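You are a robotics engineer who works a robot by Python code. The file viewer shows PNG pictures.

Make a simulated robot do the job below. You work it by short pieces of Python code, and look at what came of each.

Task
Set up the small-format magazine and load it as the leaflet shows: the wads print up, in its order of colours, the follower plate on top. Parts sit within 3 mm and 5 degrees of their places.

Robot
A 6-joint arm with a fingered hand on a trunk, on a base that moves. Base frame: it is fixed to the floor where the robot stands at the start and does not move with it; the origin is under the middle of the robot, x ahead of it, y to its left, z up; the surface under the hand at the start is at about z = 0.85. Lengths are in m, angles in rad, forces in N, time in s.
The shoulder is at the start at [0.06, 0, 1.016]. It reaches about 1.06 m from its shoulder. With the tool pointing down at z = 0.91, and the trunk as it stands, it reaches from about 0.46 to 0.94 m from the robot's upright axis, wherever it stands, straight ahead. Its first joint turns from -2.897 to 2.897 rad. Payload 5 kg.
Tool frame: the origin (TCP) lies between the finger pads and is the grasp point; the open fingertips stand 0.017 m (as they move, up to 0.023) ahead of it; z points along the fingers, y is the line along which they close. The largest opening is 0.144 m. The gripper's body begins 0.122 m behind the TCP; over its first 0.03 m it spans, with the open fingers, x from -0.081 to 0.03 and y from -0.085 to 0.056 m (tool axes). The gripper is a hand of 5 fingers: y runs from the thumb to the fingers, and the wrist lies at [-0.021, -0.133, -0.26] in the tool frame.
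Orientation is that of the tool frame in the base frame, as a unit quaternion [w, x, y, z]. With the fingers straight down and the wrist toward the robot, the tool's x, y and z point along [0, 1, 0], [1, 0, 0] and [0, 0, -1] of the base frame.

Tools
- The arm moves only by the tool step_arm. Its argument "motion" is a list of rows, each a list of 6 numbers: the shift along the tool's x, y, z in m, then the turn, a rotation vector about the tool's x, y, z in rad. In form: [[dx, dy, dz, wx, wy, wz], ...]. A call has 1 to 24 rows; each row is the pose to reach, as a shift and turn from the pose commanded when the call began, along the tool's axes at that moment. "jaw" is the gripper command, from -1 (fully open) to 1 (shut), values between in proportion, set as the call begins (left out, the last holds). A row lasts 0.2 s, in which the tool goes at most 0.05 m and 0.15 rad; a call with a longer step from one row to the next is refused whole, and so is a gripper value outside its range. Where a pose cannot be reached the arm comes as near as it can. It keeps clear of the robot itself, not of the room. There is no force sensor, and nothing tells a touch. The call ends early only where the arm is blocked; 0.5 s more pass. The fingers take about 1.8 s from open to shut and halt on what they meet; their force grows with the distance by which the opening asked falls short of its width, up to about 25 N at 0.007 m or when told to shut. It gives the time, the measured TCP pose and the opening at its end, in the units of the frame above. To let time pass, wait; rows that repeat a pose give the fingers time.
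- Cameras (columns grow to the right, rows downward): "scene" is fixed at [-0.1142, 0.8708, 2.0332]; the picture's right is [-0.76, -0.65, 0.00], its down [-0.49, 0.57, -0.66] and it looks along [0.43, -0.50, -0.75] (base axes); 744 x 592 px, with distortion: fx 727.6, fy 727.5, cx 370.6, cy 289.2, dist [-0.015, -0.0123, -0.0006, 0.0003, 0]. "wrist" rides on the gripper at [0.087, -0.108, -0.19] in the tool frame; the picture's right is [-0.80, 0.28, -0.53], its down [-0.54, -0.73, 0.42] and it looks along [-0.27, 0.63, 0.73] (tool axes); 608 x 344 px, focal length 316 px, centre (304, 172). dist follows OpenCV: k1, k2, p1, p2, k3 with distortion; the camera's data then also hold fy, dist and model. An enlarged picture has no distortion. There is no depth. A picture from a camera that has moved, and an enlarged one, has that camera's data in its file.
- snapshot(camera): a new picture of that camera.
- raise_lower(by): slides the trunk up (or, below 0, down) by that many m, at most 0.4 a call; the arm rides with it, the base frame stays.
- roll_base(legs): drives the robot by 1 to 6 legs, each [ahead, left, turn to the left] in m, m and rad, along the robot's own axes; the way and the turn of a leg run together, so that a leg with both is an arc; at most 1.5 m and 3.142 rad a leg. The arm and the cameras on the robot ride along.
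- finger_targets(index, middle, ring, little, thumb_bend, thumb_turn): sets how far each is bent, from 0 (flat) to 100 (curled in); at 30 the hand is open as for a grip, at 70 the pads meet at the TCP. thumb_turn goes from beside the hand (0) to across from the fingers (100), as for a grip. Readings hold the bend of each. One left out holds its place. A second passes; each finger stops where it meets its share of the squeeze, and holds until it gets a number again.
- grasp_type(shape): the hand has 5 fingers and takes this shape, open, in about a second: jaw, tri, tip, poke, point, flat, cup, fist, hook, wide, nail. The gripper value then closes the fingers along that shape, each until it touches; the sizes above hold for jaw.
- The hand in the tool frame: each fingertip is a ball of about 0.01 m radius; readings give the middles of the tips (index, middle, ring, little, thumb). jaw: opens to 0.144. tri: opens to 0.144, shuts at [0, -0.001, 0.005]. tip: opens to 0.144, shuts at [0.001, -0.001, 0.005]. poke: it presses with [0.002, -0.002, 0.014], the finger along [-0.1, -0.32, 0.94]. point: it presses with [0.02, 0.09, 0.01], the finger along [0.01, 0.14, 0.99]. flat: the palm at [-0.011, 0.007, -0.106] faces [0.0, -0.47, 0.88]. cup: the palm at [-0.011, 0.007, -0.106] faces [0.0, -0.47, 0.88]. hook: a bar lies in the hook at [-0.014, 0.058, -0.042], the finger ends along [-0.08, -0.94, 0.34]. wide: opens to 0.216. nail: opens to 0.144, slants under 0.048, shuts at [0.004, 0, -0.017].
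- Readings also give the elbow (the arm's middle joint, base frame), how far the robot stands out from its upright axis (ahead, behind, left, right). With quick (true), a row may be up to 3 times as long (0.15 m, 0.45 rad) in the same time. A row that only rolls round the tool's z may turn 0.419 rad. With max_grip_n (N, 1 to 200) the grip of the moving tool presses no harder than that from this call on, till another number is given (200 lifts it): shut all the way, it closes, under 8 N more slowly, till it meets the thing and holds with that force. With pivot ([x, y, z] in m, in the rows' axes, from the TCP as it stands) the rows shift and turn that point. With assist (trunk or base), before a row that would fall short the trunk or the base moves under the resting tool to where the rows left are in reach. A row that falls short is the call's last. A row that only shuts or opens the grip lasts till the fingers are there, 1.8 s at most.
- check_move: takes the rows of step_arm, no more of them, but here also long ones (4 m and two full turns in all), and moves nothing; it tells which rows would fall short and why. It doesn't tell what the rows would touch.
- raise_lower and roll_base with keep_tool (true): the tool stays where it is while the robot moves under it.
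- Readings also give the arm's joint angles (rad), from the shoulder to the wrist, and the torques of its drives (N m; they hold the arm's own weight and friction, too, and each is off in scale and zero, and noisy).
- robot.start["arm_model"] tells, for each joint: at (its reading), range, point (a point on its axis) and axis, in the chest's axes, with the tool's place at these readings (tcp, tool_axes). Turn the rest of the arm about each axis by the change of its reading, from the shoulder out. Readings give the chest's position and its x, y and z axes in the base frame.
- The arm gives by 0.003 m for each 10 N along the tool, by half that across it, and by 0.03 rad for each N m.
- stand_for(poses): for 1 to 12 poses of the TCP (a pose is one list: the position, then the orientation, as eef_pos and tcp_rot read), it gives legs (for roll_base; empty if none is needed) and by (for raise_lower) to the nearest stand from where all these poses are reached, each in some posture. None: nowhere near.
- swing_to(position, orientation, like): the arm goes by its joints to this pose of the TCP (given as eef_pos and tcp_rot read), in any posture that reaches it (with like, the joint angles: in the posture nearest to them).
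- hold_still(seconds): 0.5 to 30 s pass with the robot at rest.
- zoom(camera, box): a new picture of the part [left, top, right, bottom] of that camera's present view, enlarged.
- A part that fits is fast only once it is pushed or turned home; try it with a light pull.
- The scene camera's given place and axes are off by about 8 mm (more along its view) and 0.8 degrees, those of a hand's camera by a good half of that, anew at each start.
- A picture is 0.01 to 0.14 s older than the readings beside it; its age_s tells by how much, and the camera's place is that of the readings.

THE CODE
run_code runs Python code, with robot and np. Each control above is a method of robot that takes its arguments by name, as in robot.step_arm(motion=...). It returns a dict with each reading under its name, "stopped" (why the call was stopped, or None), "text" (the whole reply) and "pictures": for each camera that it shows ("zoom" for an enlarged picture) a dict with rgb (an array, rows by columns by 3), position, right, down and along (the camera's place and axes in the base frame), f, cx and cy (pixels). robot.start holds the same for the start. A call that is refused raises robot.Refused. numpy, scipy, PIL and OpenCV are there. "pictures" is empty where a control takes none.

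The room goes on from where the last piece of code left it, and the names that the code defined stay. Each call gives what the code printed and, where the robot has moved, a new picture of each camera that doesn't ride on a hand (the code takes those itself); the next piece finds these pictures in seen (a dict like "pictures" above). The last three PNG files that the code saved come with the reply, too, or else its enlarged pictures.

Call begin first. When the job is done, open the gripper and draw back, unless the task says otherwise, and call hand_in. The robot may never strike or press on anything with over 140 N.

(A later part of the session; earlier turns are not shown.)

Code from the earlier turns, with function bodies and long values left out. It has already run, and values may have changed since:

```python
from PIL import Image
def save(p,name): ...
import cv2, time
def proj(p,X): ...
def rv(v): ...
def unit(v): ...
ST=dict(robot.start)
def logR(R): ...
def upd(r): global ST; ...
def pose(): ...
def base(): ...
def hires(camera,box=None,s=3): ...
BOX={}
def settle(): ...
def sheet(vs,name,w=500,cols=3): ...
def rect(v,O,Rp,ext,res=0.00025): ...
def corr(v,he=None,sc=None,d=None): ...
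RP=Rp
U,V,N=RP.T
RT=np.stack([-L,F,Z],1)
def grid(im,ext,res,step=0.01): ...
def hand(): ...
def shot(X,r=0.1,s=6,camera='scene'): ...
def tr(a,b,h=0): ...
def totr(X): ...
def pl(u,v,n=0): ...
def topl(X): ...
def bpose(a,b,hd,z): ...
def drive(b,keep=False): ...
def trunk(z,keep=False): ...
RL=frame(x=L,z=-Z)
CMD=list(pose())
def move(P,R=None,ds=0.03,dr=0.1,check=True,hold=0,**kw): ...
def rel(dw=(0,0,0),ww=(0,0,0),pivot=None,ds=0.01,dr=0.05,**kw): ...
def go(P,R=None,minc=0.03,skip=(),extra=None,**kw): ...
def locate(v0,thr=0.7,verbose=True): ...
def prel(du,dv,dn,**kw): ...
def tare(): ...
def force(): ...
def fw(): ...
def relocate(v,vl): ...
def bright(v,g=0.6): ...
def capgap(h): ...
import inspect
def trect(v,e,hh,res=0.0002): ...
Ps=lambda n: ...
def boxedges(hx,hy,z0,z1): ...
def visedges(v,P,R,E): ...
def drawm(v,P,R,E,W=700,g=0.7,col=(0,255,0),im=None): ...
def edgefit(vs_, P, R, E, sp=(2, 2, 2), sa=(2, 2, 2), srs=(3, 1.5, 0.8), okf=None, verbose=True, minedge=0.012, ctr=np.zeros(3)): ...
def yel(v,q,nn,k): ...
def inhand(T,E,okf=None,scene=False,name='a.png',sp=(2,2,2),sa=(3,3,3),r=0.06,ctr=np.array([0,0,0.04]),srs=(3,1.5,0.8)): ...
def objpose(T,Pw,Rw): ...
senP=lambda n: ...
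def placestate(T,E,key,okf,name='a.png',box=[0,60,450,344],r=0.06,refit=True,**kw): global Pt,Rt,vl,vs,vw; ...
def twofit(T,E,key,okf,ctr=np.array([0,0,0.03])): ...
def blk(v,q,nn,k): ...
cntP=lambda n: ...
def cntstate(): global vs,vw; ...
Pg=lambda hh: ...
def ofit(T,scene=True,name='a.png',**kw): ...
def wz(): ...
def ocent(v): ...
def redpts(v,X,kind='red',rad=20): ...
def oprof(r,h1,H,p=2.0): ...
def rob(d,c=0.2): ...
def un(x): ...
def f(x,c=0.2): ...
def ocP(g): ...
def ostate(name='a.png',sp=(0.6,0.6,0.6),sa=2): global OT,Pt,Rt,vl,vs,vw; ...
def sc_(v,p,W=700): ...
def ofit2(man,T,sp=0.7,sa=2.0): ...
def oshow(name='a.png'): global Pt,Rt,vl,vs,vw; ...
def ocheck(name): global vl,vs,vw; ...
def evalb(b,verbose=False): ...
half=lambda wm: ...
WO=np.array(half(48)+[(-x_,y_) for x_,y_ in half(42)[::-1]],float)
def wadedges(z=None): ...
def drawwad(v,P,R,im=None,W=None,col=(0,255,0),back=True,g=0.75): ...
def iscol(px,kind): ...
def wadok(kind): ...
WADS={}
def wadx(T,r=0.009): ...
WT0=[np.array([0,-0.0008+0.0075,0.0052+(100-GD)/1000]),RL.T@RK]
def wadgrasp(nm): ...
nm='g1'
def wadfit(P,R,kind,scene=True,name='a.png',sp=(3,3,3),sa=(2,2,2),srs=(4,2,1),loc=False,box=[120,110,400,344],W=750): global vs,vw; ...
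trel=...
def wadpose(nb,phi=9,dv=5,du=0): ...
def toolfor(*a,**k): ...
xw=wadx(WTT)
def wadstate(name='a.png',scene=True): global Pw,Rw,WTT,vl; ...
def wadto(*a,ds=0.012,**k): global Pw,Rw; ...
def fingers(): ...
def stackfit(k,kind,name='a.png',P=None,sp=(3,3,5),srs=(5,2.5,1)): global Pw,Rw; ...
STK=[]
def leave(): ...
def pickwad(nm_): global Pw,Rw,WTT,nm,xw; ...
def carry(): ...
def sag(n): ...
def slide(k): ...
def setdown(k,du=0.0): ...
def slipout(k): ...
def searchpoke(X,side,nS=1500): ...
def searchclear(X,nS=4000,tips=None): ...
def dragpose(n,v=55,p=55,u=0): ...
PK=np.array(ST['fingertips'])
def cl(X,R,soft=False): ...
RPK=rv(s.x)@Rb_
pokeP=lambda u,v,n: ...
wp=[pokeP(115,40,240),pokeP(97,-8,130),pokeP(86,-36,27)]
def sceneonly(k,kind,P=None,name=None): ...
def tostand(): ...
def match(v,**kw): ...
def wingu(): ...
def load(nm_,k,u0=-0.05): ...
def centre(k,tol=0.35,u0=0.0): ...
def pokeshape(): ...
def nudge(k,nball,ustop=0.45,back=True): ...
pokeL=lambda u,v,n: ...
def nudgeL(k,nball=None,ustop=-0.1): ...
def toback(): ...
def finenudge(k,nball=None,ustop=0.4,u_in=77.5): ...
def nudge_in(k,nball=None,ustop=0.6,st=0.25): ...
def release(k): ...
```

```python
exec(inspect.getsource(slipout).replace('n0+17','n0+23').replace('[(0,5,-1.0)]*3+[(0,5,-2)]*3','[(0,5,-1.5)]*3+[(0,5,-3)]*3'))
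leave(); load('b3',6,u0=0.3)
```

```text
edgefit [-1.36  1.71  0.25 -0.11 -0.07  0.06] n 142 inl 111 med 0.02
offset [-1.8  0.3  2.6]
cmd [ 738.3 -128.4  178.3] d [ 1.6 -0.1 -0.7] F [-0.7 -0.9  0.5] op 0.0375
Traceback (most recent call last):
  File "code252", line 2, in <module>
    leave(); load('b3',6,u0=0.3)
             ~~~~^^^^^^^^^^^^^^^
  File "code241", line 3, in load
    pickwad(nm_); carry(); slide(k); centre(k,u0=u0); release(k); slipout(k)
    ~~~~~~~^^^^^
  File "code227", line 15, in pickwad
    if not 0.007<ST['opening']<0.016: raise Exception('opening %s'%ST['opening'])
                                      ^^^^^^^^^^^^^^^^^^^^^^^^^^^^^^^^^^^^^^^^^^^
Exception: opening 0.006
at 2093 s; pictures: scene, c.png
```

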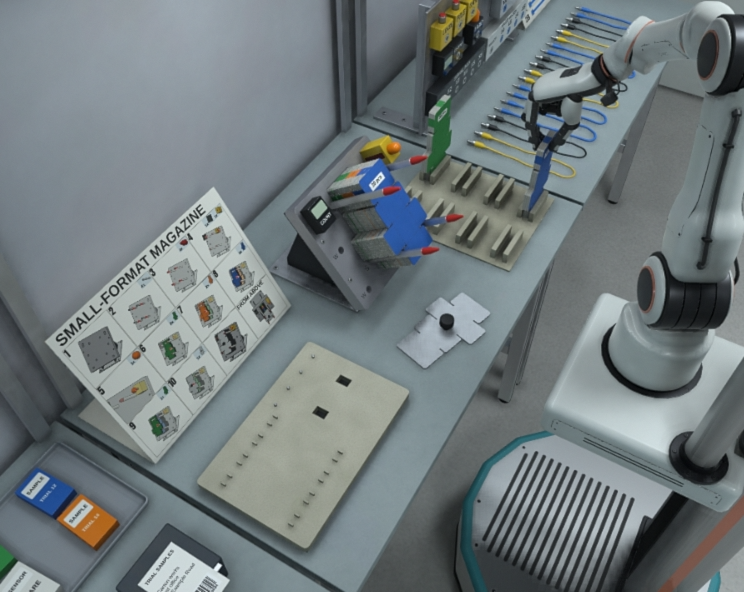

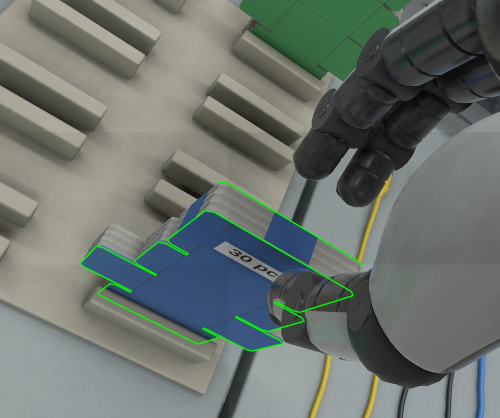

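```python
hand(); Pw,Rw,WTT=wadfit(*WADS[nm],nm[0],scene=True,sa=(1,1,1)); trel(WTT); print(fw())
```

```text
tri 0.006 [67.0, 68.0, 99.0, 100.0, 67.0, 100.0] [[0.0134, 0.0135, 0.0064], [-0.0127, 0.0135, 0.0068], [-0.035, -0.009, -0.0879], [-0.0508, -0.0099, -0.0964], [-0.0003, -0.0167, 0.0042]]
edgefit [-0.66  2.4   0.82  0.16  1.05  0.  ] n 317 inl 273 med 0.07
in hand: top [ 0.8 -2.2  3. ] turn [-0.39 -0.04 -0.77]
[-0.3861 -0.9251  0.2369]
at 2093 s; pictures: a.png
```

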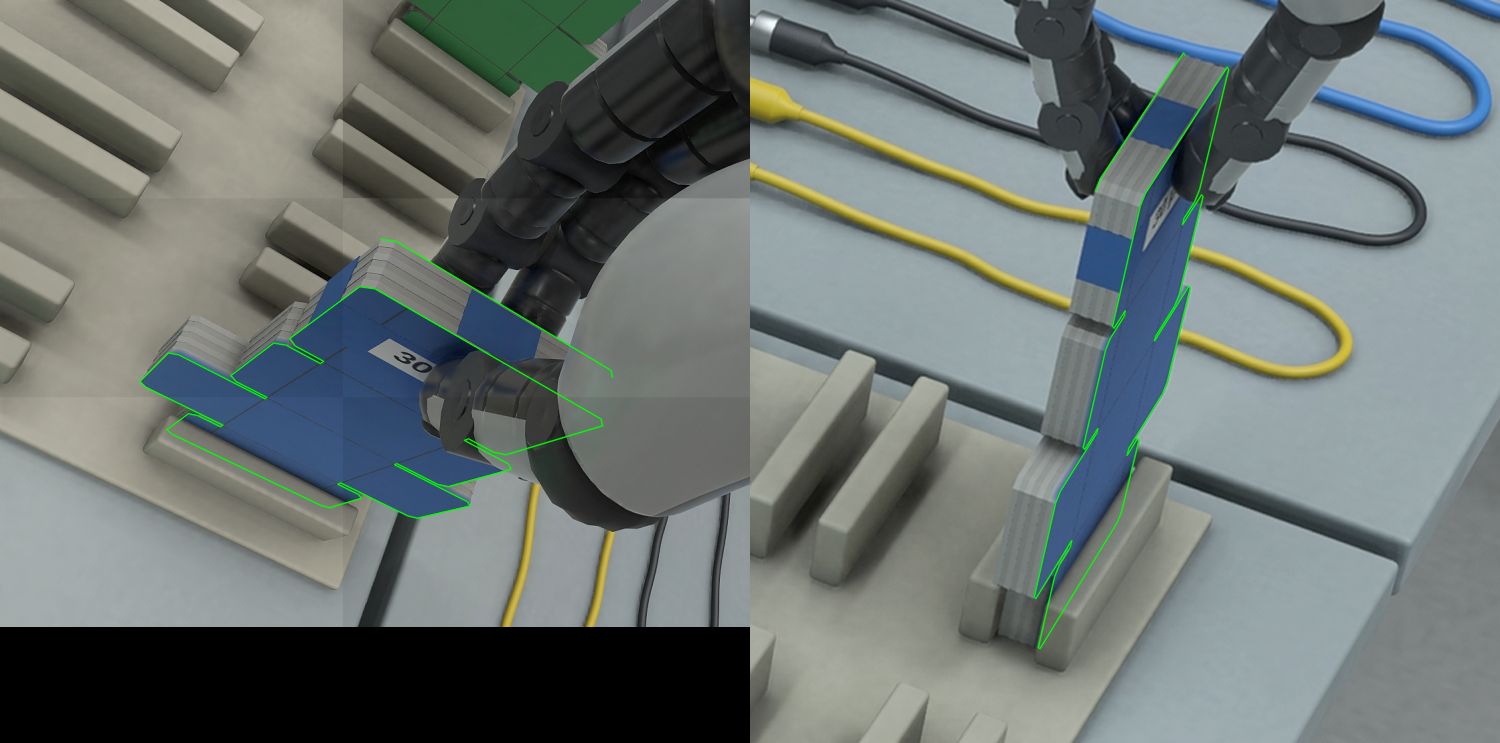

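```python
def liftwad():
    global Pw,Rw,WTT,xw
    rel([0,0,0.004]); settle(); f_=fw(); print(np.round(f_,1),ST['opening'])
    if f_[2]>5: raise Exception('stuck')
    rel([0,0,0.038],ds=0.008); settle(); del BOX[nm]
    Pt,Rt=pose(); Pw,Rw,WTT=wadfit(Pt+Rt@WT0[0],Rt@WT0[1],nm[0],scene=False,name=None); trel(WTT); xw=wadx(WTT)
liftwad(); carry(); slide(6); centre(6,u0=0.3); release(6); slipout(6)
```

```text
[-0.3  0.1  0.9] 0.006
edgefit [-1.12  0.64  0.97 -0.84  0.91 -0.37] n 207 inl 185 med 0.05
in hand: top [ 0.1 -0.9  5.3] turn [ 0.77  0.25 -0.83]
edgefit [-0.09  0.05  1.73  2.27 -0.69  0.83] n 423 inl 326 med 0.06
top [ -1.9  67.1 234.1] wingL [-49.1 -61.3 226.4] wingR [ 48.9 -59.9 227.5] bottom [   0.7 -100.4  204.8] turn [ 9.93 -0.61  0.86]
in hand: top [ 0.6 -1.5  4.9] turn [-1.59 -0.61 -0.2 ]
edgefit [ 0.02  0.68  1.55  0.05  2.04 -0.02] n 419 inl 343 med 0.06
top [  2.2  63.6 163.2] wingL [-46.2 -64.4 158.4] wingR [ 51.7 -63.8 155.2] bottom [   2.3 -104.   134.9] turn [9.59 1.86 0.19]
in hand: top [ 0.3 -1.7  5. ] turn [-1.64 -0.54 -2.18]
edgefit [-0.87  0.37  0.71  0.65 -0.01  0.27] n 393 inl 326 med 0.08
top [  0.   61.3 142.9] wingL [-48.1 -66.7 135.8] wingR [ 49.8 -66.1 135.4] bottom [   1.  -106.2  113.4] turn [10.    0.26  0.36]
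in hand: top [ 0.2 -2.   5. ] turn [-2.41 -0.76 -2.2 ]
edgefit [ 0.34  0.06 -0.03  0.04  0.23  0.01] n 375 inl 317 med 0.04
top [ -0.1  60.6 125.2] wingL [-49.2 -67.1 118.7] wingR [ 48.8 -67.2 118.6] bottom [  -0.2 -107.    96.6] turn [ 9.67  0.05 -0.02]
in hand: top [ 0.1 -2.1  4.9] turn [-2.5  -0.81 -2.31]
[ -0.9  -69.35 116.69] -0.42 4.4
[ -0.48 -69.6  116.91] -0.42 4.6
[ -1.25 -69.29 117.72] -0.49 5.5
[ -0.61 -69.49 119.7 ] -0.18 7.7
[ -0.4  -69.19 119.22] -0.41 7.4
[ -0.74 -69.04 118.39] -0.41 6.5
[ -0.51 -69.11 118.1 ] -0.14 6.1
[ -0.39 -69.12 117.92] -0.07 5.9
[  0.27 -69.43 117.67] -0.1 5.7
[ -9.2  75.7 118.4]
touch [ 0.2  0.7 -3. ] [-12.3  77.9 112.1]
[ -5.6 106.5  97.6]
edgefit [ 1.03 -0.99 -0.13  0.06  0.06 -0.11] n 395 inl 353 med 0.06
centre [  1.  -13.7  89.8] top [ 1.2 86.3 89.9] foot [   0.8 -113.7   89.7] turn [ 0.06  0.06 -0.11]
at 2140 s; pictures: scene, b.png, a.png
```

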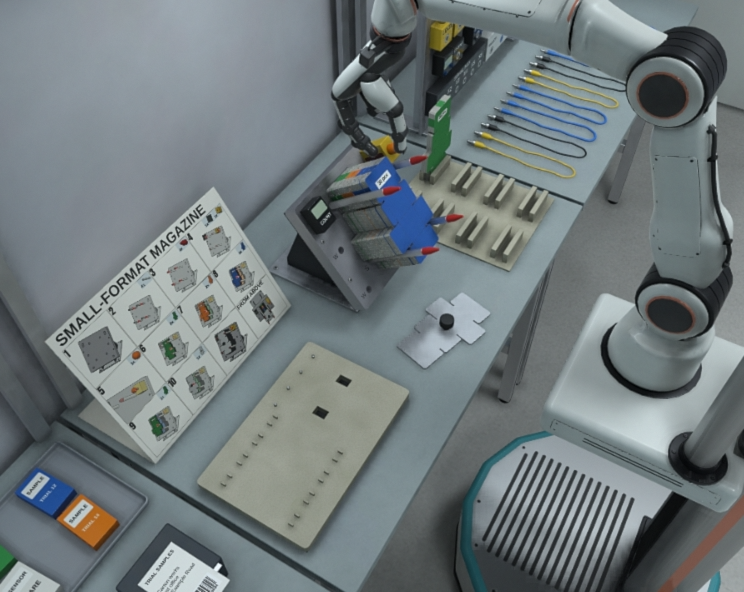

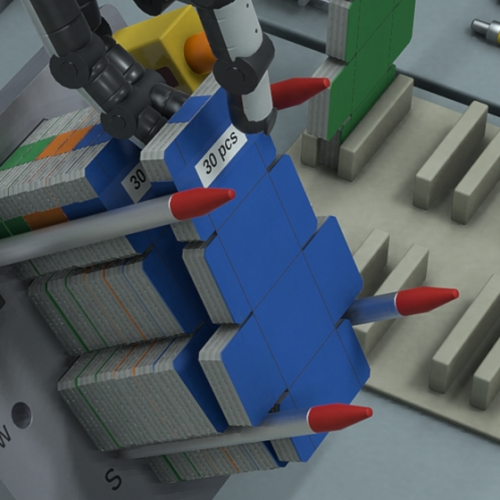

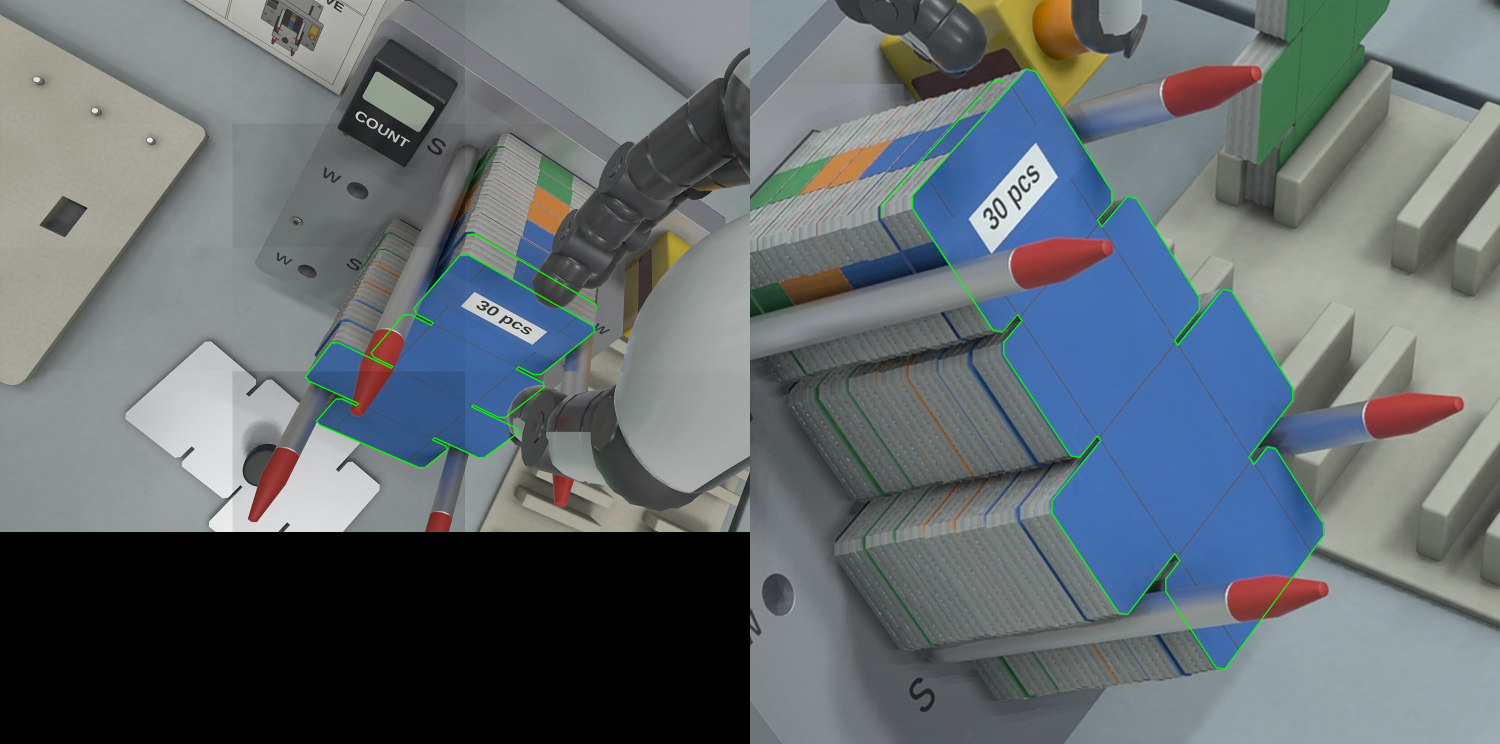

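```python
exec(inspect.getsource(pickwad).replace("0.007<ST","0.004<ST"))
leave(); hand(); load('g2',7,u0=0.15)
```

```text
tri 0.0407 [59.0, 59.0, 95.0, 96.0, 58.0, 100.0] [[0.0125, 0.0303, 0.0059], [-0.0116, 0.0301, 0.005], [-0.0353, -0.0095, -0.0787], [-0.0522, -0.0125, -0.0876], [0.0003, -0.0314, 0.0045]]
edgefit [ 1.17 -0.72 -0.52 -0.3  -0.17 -0.15] n 134 inl 106 med 0.04
offset [ 3.   0.1 -0.5]
cmd [741.2 125.7 177.7] d [-1.4  1.9 -1.9] F [-0.3  0.3  0.3] op 0.0406
[-0.5 -0.8  1.5] 0.0088
edgefit [ 0.28  0.49  1.92 -1.4   0.29  0.95] n 188 inl 157 med 0.06
in hand: top [-0.5 -1.9  4.8] turn [ 1.5  -0.96 -0.19]
edgefit [-1.09  0.09  1.55  3.34  1.32 -2.75] n 205 inl 170 med 0.11
top [  0.9  65.9 234.4] wingL [-53.3 -59.6 226.9] wingR [ 44.6 -63.5 223.8] bottom [  -6.7 -100.9  202.6] turn [10.81  1.6  -2.43]
in hand: top [-0.1 -2.9  4.1] turn [-1.87  1.79 -1.49]
edgefit [-0.93  0.12  0.85  0.04 -0.88  2.07] n 416 inl 341 med 0.07
top [ -2.5  62.5 156.9] wingL [-47.2 -66.8 149.8] wingR [ 50.7 -63.6 152.1] bottom [   3.6 -105.1  129.1] turn [ 9.42 -1.16  1.97]
in hand: top [-0.1 -2.6  4. ] turn [-1.86 -0.29 -0.5 ]
edgefit [-0.29 -0.16  1.65 -0.07  0.09  0.38] n 382 inl 319 med 0.05
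top [  1.  60. 141.] wingL [-47.  -68.1 134.4] wingR [ 51.  -67.3 134.3] bottom [   2.3 -107.5  112.3] turn [9.7  0.11 0.43]
in hand: top [ 0.  -2.7  3.8] turn [-1.86 -0.62 -0.54]
[ -0.52 -70.11 132.6 ] -0.16 5.5
[ -0.32 -70.21 132.67] -0.15 5.6
[ -0.38 -70.13 132.8 ] -0.18 5.8
[ -0.29 -70.16 132.71] -0.16 5.7
[ -0.37 -69.4  133.16] -0.26 6.2
[  0.33 -69.96 133.9 ] -0.09 7.1
[-11.5  77.5 130.7]
[ -6.2 107.2 112.4]
edgefit [ 2.45 -1.15 -0.21  0.02 -0.02 -0.15] n 406 inl 342 med 0.07
centre [  2.4 -14.2 104.8] top [  2.6  85.8 104.8] foot [   2.1 -114.2  104.7] turn [ 0.02 -0.02 -0.15]
at 2199 s; pictures: scene, c.png, b.png, a.png
```

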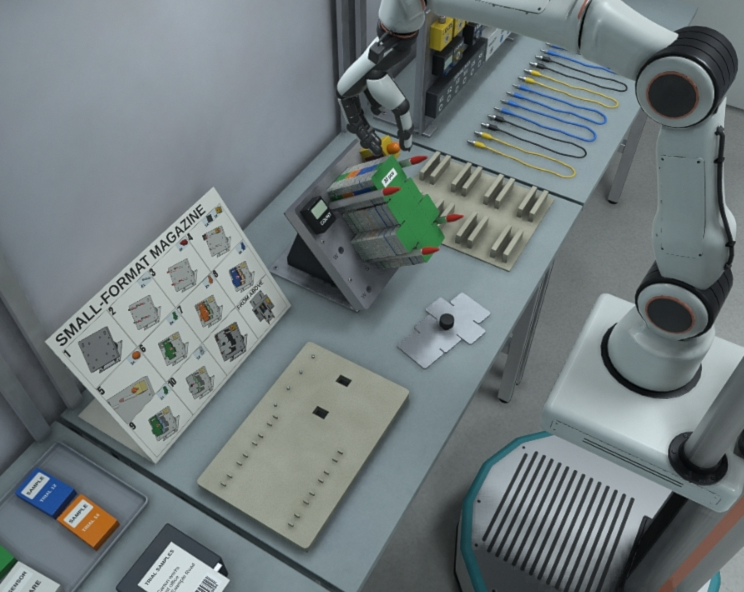

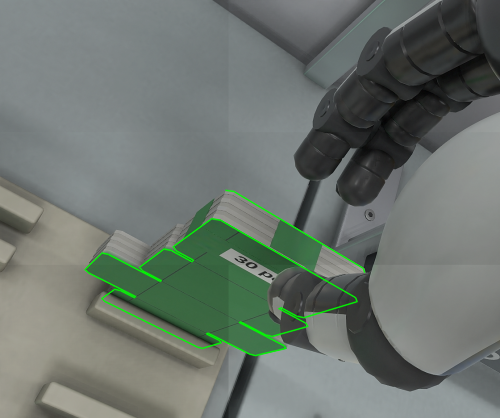

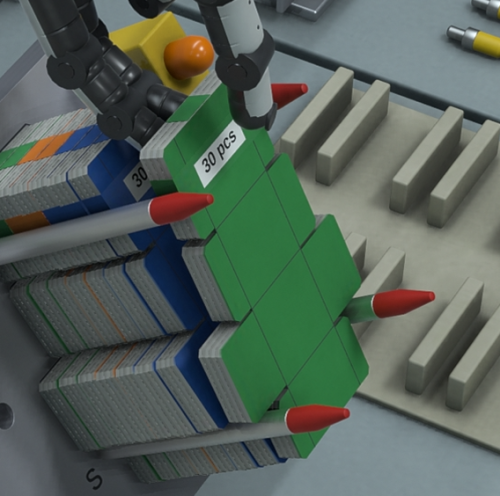

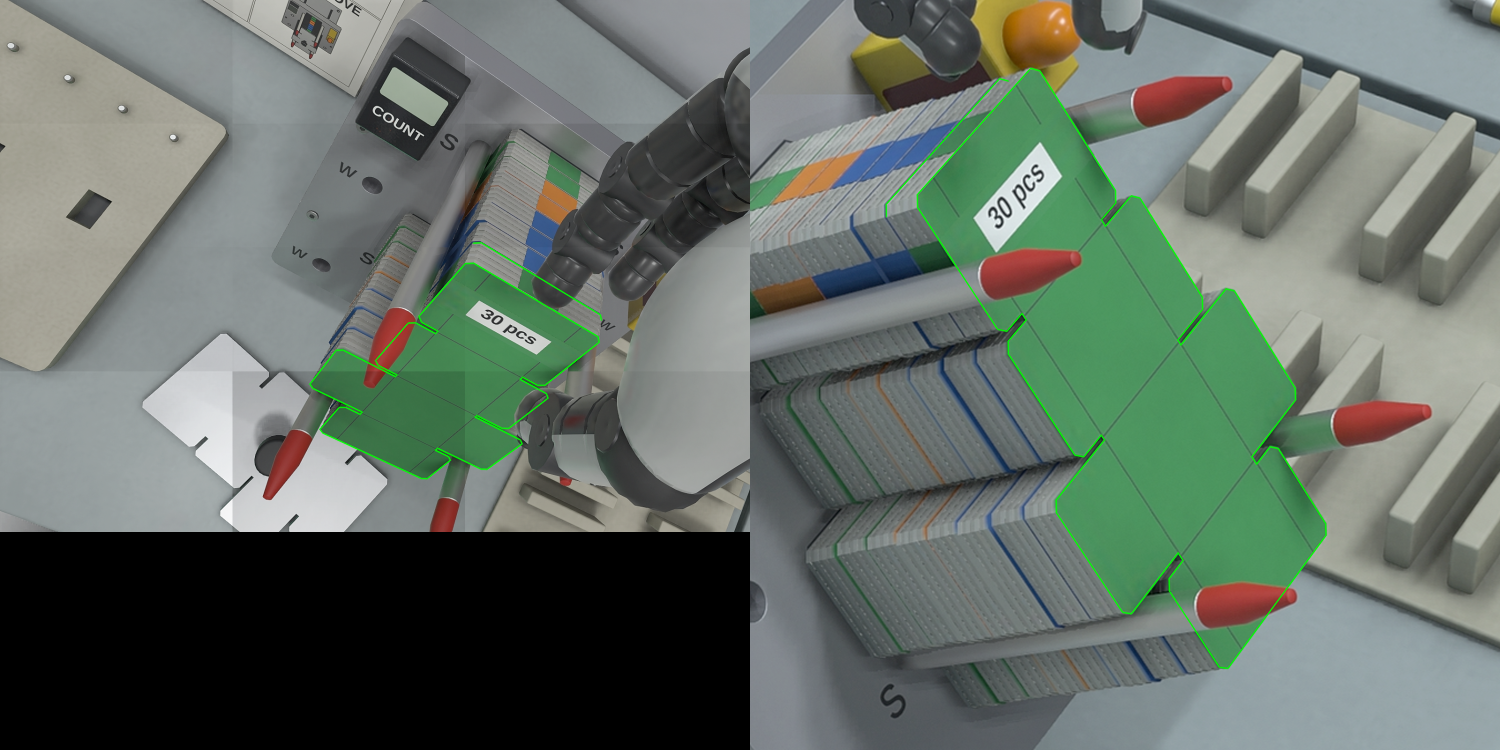

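```python
go(pl(0,140,200),CMD[1],minc=0.01); go(tr(420,110,420),RL); pokeshape(); settle()
def layers(name='a.png',nl=8):
    global vt
    vl=locate(corr(hires('wrist',[0,60,400,344],4))); vt=relocate(shot(pl(0,88,60),0.085,5.9,'wrist'),vl); vsn=shot(pl(0,88,60),0.09,6)
    R_=np.column_stack([U,unit(-N+0.031*V),np.cross(U,unit(-N+0.031*V))]); e=[-0.05,0.05,-0.135,0.005]; res=0.00015; ims=[]; outs=[]
    for v in (vt,vsn):
        im=rect(v,pl(0,89.4,0),R_,e,res); ims.append(grid(bright(dict(rgb=im),0.8)['rgb'],e,res)); o=[]
        for k in range(nl):
            y0,y1=[int((e[3]+n_/1000)/res) for n_ in (15*k+4,15*k+11)]; row=im[y0:y1].astype(float).mean(0); s=(row.max(1)-row.min(1))/(row.max(1)+10)
            s=s[150:-150]; th=(np.percentile(s,90)+np.percentile(s,20))/2; ii=np.nonzero(s>th)[0]
            o.append(round(((ii.min()+ii.max())/2+150)*res*1000-50,2) if len(ii) else None)
        outs.append(o); print(o)
    Image.fromarray(np.hstack(ims)).save(name); return outs
LY=layers()
```

```text
locate n 5 res 0.01 shift [-0.1 -0.2 -0.2] [-0.2 -0.5  0.1]
[np.float64(-1.18), np.float64(0.25), np.float64(0.62), np.float64(-0.05), np.float64(0.32), np.float64(-0.13), np.float64(1.82), np.float64(2.57)]
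[np.float64(-0.88), np.float64(0.62), np.float64(0.92), np.float64(0.25), np.float64(0.55), np.float64(0.02), np.float64(1.97), np.float64(2.72)]
at 2207 s; pictures: scene, a.png
```

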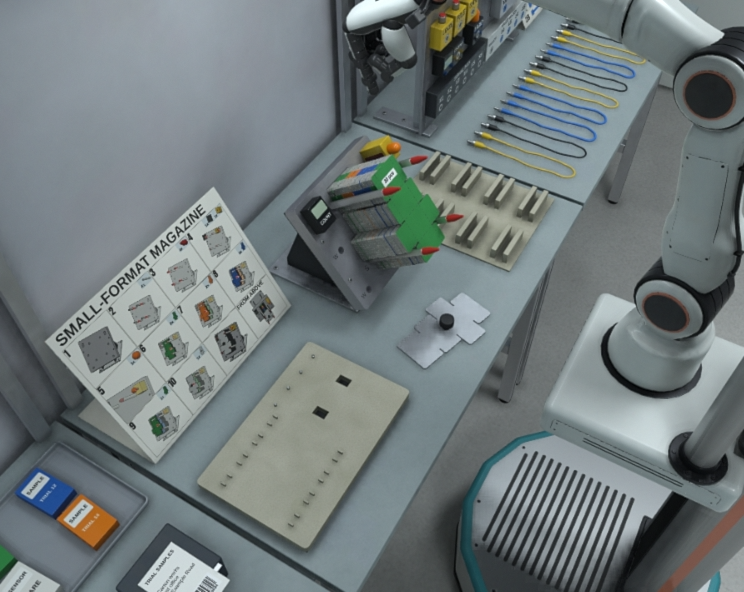

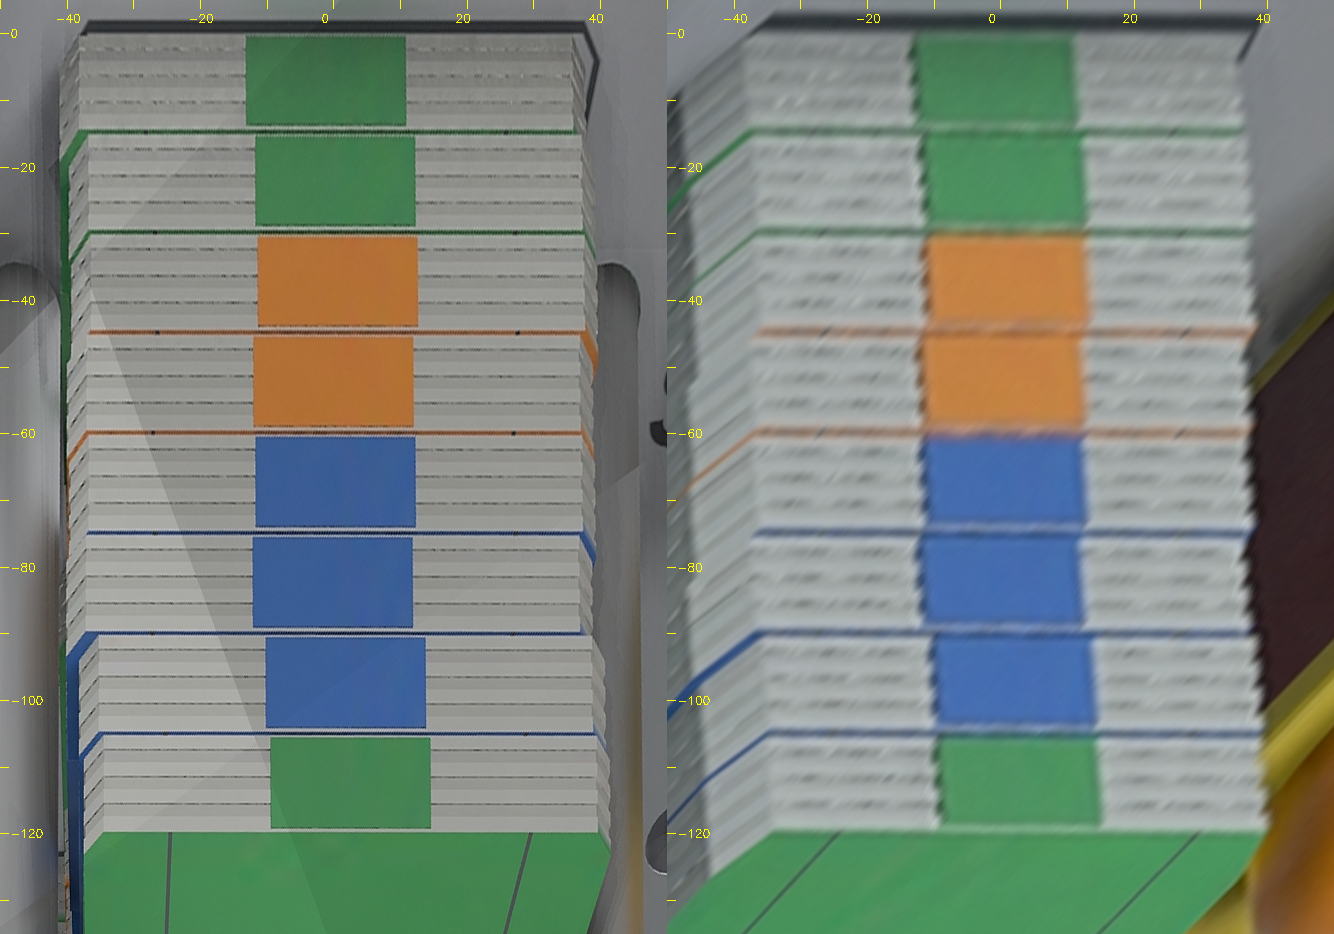

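```python
print(pose(), base())
```

```text
(array([0.6065, 0.0344, 1.2898]), array([[-0.1859,  0.9826,  0.0028],
       [ 0.9826,  0.1859,  0.0003],
       [-0.0003,  0.0028, -1.    ]])) (-0.0573, -0.0081, 0.182, 1.1719)
at 2207 s; pictures: none, as the robot has not moved
```

```python
print(np.abs(np.array(ST['fingertips'])-PK).max(), [ (k,STK[k][0],np.round(topl(STK[k][1]),1)) for k in STK] if isinstance(STK,dict) else [(s[0],np.round(topl(s[1]),1)) for s in STK])
print(BOX.keys())
toback()
print(base())
```

```text
0.0022 [('g1', array([ -1.3, -10.8,  -0.2])), ('g3', array([  0.3, -11.3,  14.8])), ('o1', array([  0.9, -11.7,  29.7])), ('o2', array([ -0.6, -12.2,  44.7])), ('b1', array([ -0.2, -12.6,  59.9])), ('b2', array([ -0.5, -13.1,  74.8])), ('b3', array([  1. , -13.7,  89.8])), ('g2', array([  2.4, -14.2, 104.8]))]
dict_keys(['table', 'wall', 'tray', 'fol', 'magbase', 'plate', 'leaf', 'rod_lr', 'rod_ll', 'rod_ur', 'rod_ul', 'sensor', 'counter', 'rack', 'panel', 'stack'])
base [-0.2303, -0.0422, 0.188] [ 345.7302 -725.4885 -870.    ]
(-0.2305, -0.0422, 0.188, 1.0501)
at 2213 s; pictures: scene
```

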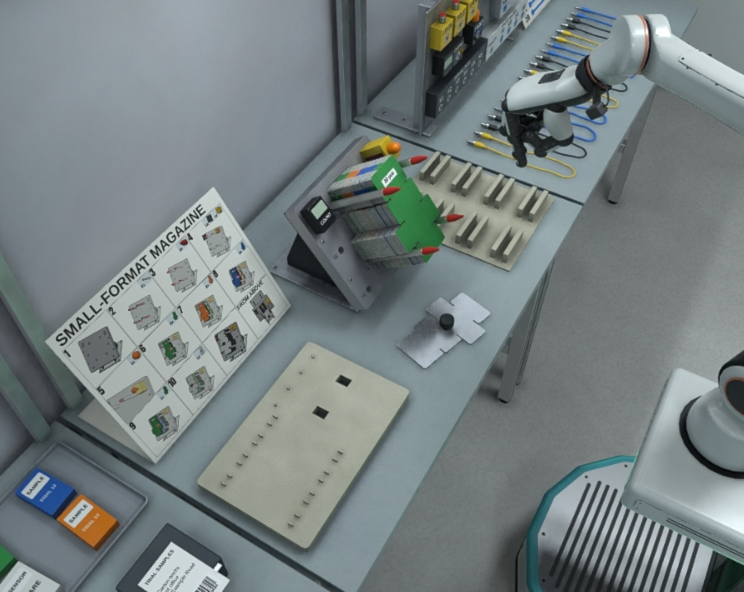

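```python
nudge_in(7,nball=105,ustop=0.8)
```

```text
74.5 2.12 0.04
74.25 0.65 0.04
now [  0.73 -14.22 104.77] -0.02
at 2241 s; pictures: scene, a.png
```

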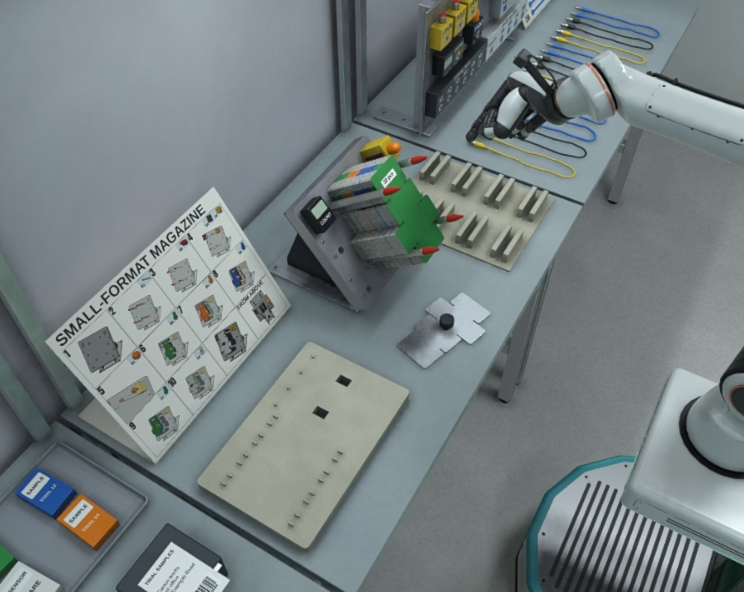

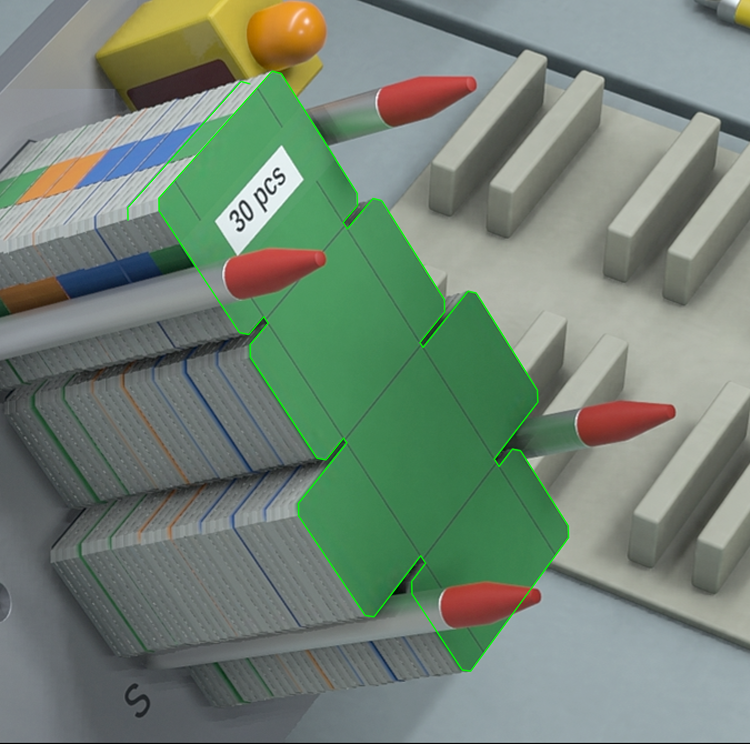

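```python
print(WO, BOX['fol'], BOX['stack'])
v=shot(tr(324,-115,-15),0.15,5)
save(v,'a.png') if False else Image.fromarray(v['rgb']).save('a.png')
```

```text
[[  37.   100. ]
 [  40.    97. ]
 [  40.    47.7]
 [  37.    44.7]
 [  27.    44.7]
 [  27.    42. ]
 [  45.    42. ]
 [  48.    39. ]
 [  48.    -3.2]
 [  45.    -6.2]
 [  27.    -6.2]
 [  27.    -8.3]
 [  60.    -8.3]
 [  63.   -11.3]
 [  63.   -54. ]
 [  60.   -57. ]
 [  27.   -57. ]
 [  27.   -60.3]
 [  37.   -60.3]
 [  40.   -63.3]
 [  40.   -97. ]
 [  37.  -100. ]
 [ -37.  -100. ]
 [ -40.   -97. ]
 [ -40.   -63.3]
 [ -37.   -60.3]
 [ -27.   -60.3]
 [ -27.   -57. ]
 [ -60.   -57. ]
 [ -63.   -54. ]
 [ -63.   -11.3]
 [ -60.    -8.3]
 [ -27.    -8.3]
 [ -27.    -6.2]
 [ -39.    -6.2]
 [ -42.    -3.2]
 [ -42.    39. ]
 [ -39.    42. ]
 [ -27.    42. ]
 [ -27.    44.7]
 [ -37.    44.7]
 [ -40.    47.7]
 [ -40.    97. ]
 [ -37.   100. ]] (array([0.3662, 0.0895, 0.87  ]), array([[ 0.1823,  0.9832,  0.    ],
       [-0.9832,  0.1823,  0.    ],
       [-0.    ,  0.    ,  1.    ]]), array([0.105, 0.065, 0.02 ])) (array([0.5398, 0.0794, 1.0574]), array([[ 0.1823,  0.6056, -0.7746],
       [-0.9832,  0.1123, -0.1436],
       [ 0.    ,  0.7878,  0.6159]]), array([0.063, 0.1  , 0.06 ]))
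at 2241 s; pictures: a.png
```

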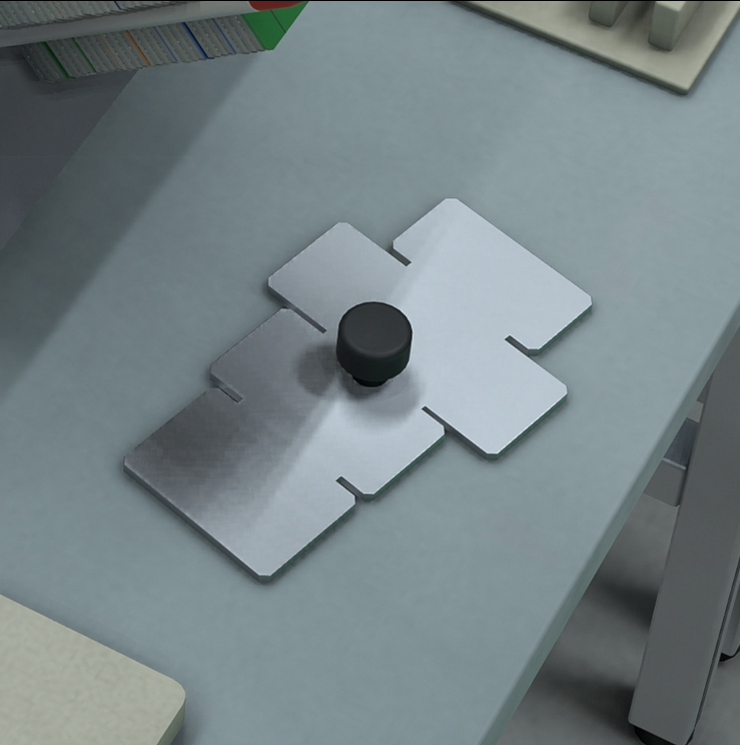

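```python
vf=v
z=hires('scene',[170,350,232,412],6); z2=hires('scene',[205,280,285,370],6)
a=cv2.resize(z['rgb'],(744,744),interpolation=cv2.INTER_CUBIC); b=cv2.resize(z2['rgb'],(661,744),interpolation=cv2.INTER_CUBIC)
Image.fromarray(np.hstack([a,b])).save('a.png')
```

```text
at 2241 s; pictures: a.png
```

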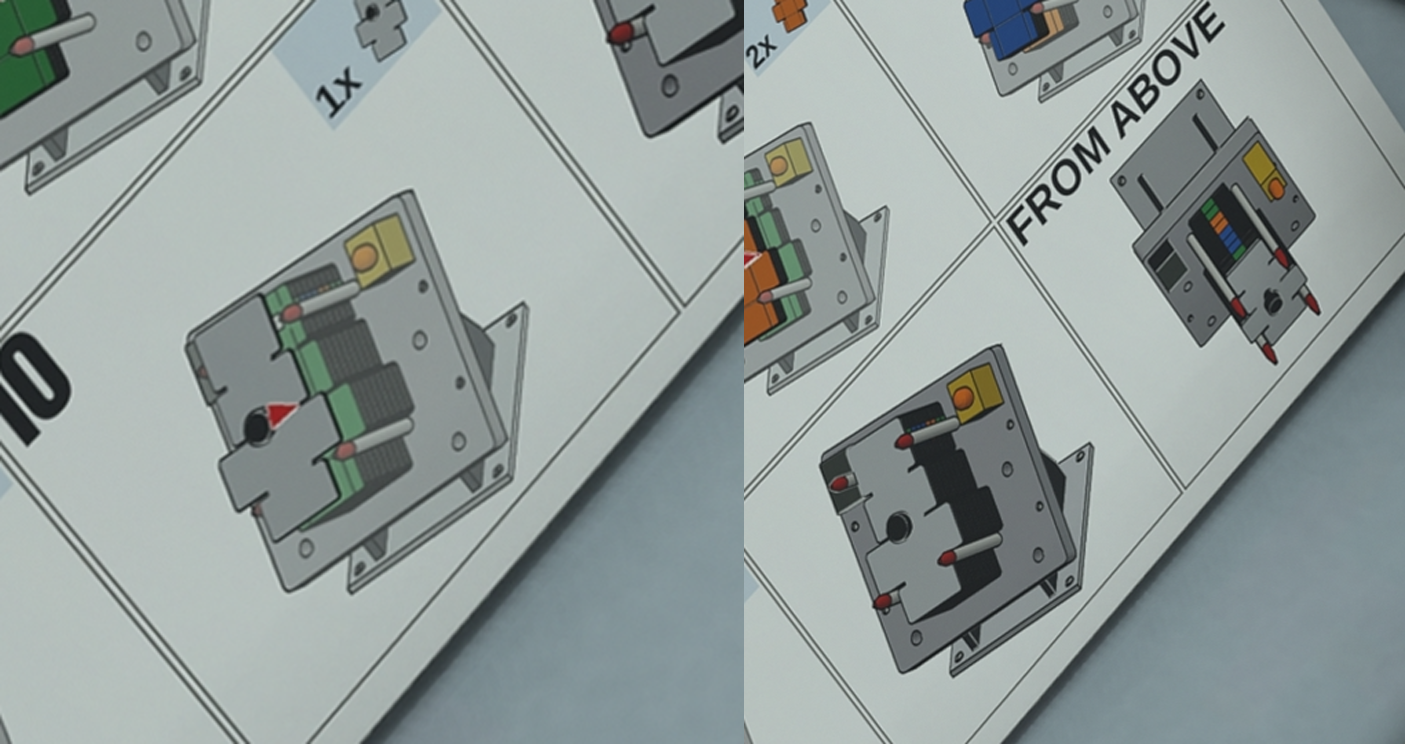

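```python
Image.fromarray(trect(vf,[200,450,-210,-20],-17,0.0003)).save('b.png')
tostand(); go(tr(420,110,420),RL); settle(); layers()
```

```text
base [-0.0586, -0.0118, 0.185] [ 347.1423 -551.1238 -870.    ]
locate n 5 res 0.02 shift [ 0.   0.3 -0.5] [-0.6 -0.3  0.2]
[np.float64(-1.18), np.float64(0.25), np.float64(0.62), np.float64(-0.05), np.float64(0.17), np.float64(-0.27), np.float64(0.77), np.float64(0.62)]
[np.float64(-0.88), np.float64(0.55), np.float64(0.85), np.float64(0.17), np.float64(0.48), np.float64(0.02), np.float64(0.92), np.float64(0.7)]
at 2254 s; pictures: scene, b.png, a.png
```

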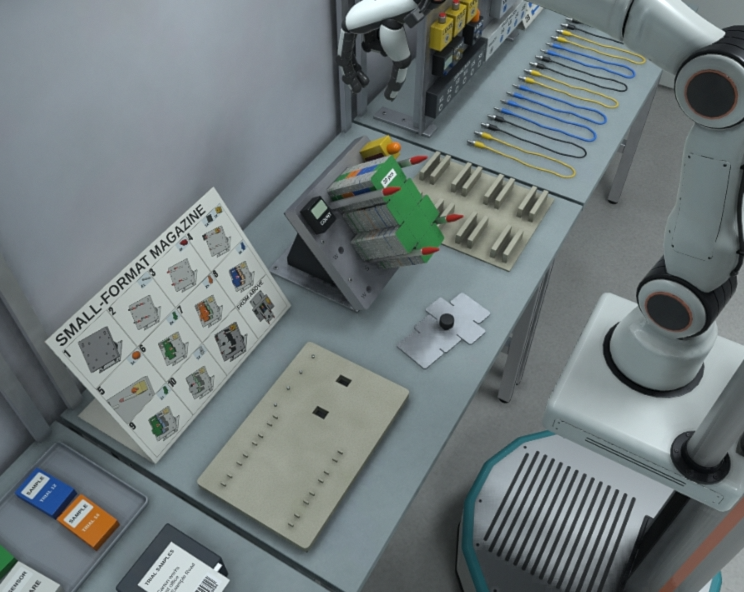

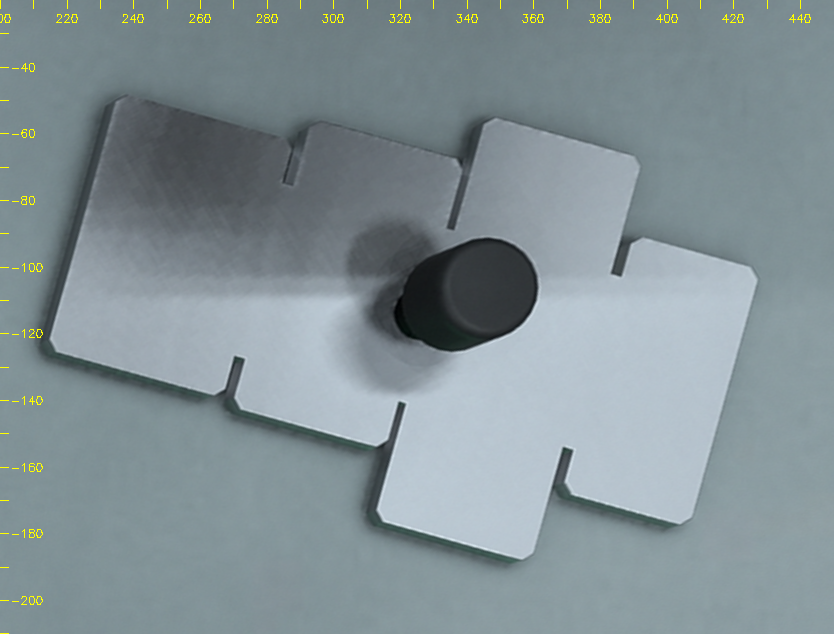

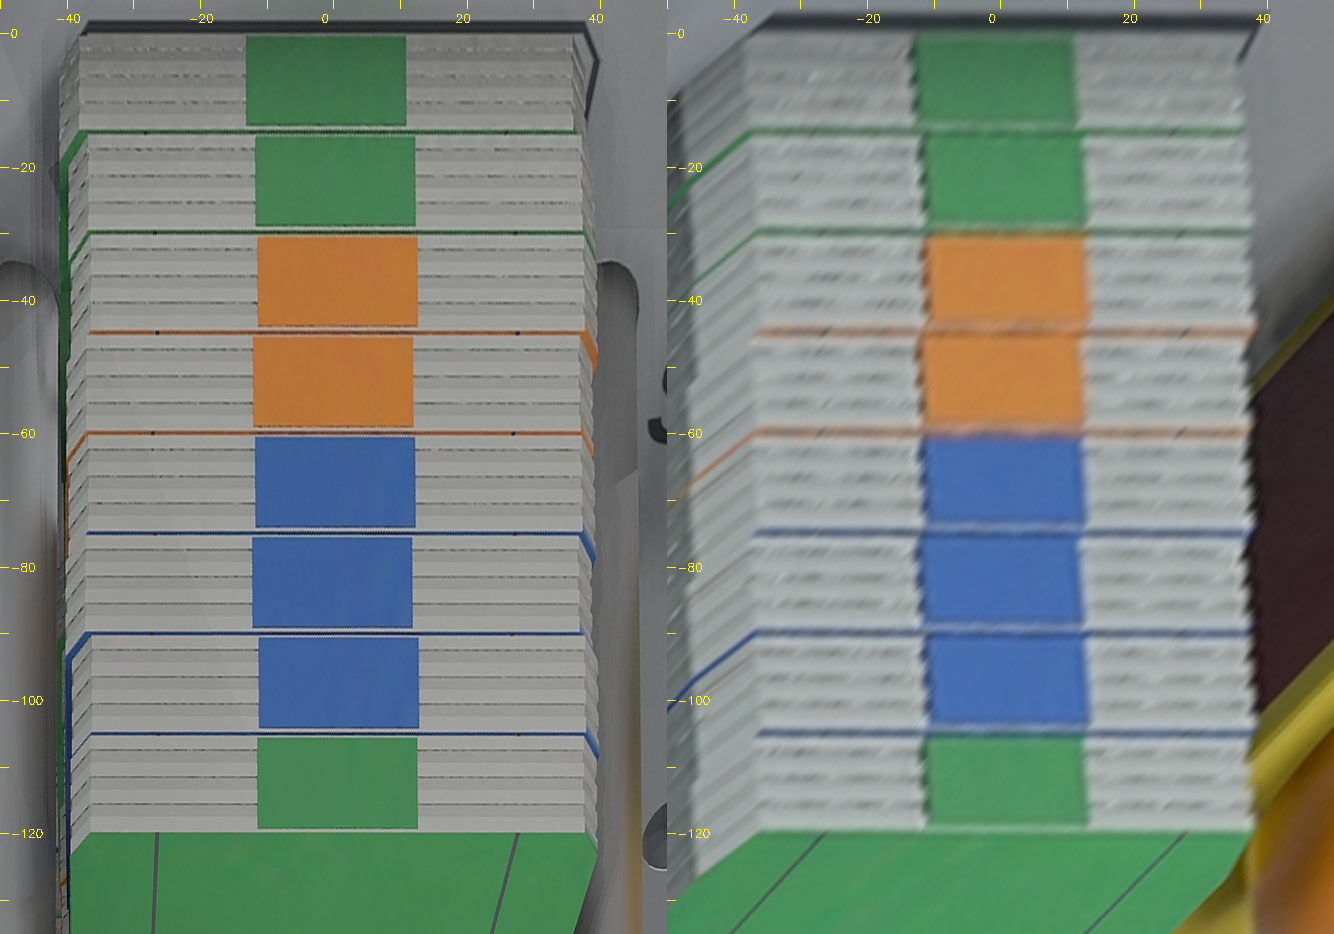

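```python
print(np.round(np.array(ST['fingertips'])*1000,1)); 
for k in ('tray','magbase','rack','rod_ll','rod_lr','leaf'): print(k,np.round(totr(BOX[k][0])),np.round(BOX[k][2]*1000))
def Rh(deg): return RT@rv([0,0,np.radians(deg)])
EF=wadedges(0)
Pf=tr(321,-113,-16); Rf=Rh(75)
Pf,Rf=edgefit([vf],Pf,Rf,EF,sp=(3,3,0.01),sa=(.01,.01,2),srs=(3,1.5,0.8))
print(totr(Pf),np.degrees(logR(RT.T@Rf)))
def drawfol(v,P,R,W=750,g=0.8,knob=None,zs=(0,)):
    k=W/v['rgb'].shape[1]; im=cv2.resize(bright(v,g)['rgb'],(W,int(round(v['rgb'].shape[0]*k))),interpolation=cv2.INTER_CUBIC if k>1 else cv2.INTER_AREA)
    C=[np.c_[WO,np.full(len(WO),z)] for z in zs]; t=np.linspace(0,2*np.pi,48)
    if knob: C+=[np.c_[knob[0]+r*np.cos(t),knob[1]+r*np.sin(t),np.full(48,z)] for r,z in knob[2]]
    for c in C:
        X=P+c/1000@R.T
        if ((X-v['position'])@v['along']).min()<0.03: continue
        cv2.polylines(im,[np.round(((proj(v,X)+0.5)*k-0.5)*16).astype(np.int32)],True,(0,255,0),1,cv2.LINE_AA,4)
    return im
Image.fromarray(drawfol(vf,Pf,Rf,1200,knob=(0,-4,[(14,30),(14,14),(7,0)]))).save('a.png')
```

```text
[[ 12.2  30.    6.7]
 [-13.4  30.    5.9]
 [-35.3 -10.  -77.7]
 [-50.7 -12.  -88.1]
 [  0.3 -30.9   3.9]]
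tray [-27. -14.  -3.] [173. 114.  17.]
magbase [368. 160.  40.] [108. 110.  60.]
rack [665.   0.  -4.] [145. 165.  16.]
rod_ll [318. -11. 155.] [ 8.  9. 91.]
rod_lr [416. -11. 155.] [ 8.  9. 91.]
leaf [  2. 268. 110.] [212. 153.   5.]
edgefit [-0.29  0.82 -0.    0.    0.   -0.44] n 264 inl 257 med 0.02
[ 320.1347 -113.0675  -16.0001] [ 0.0004  0.0006 74.5594]
at 2254 s; pictures: a.png
```

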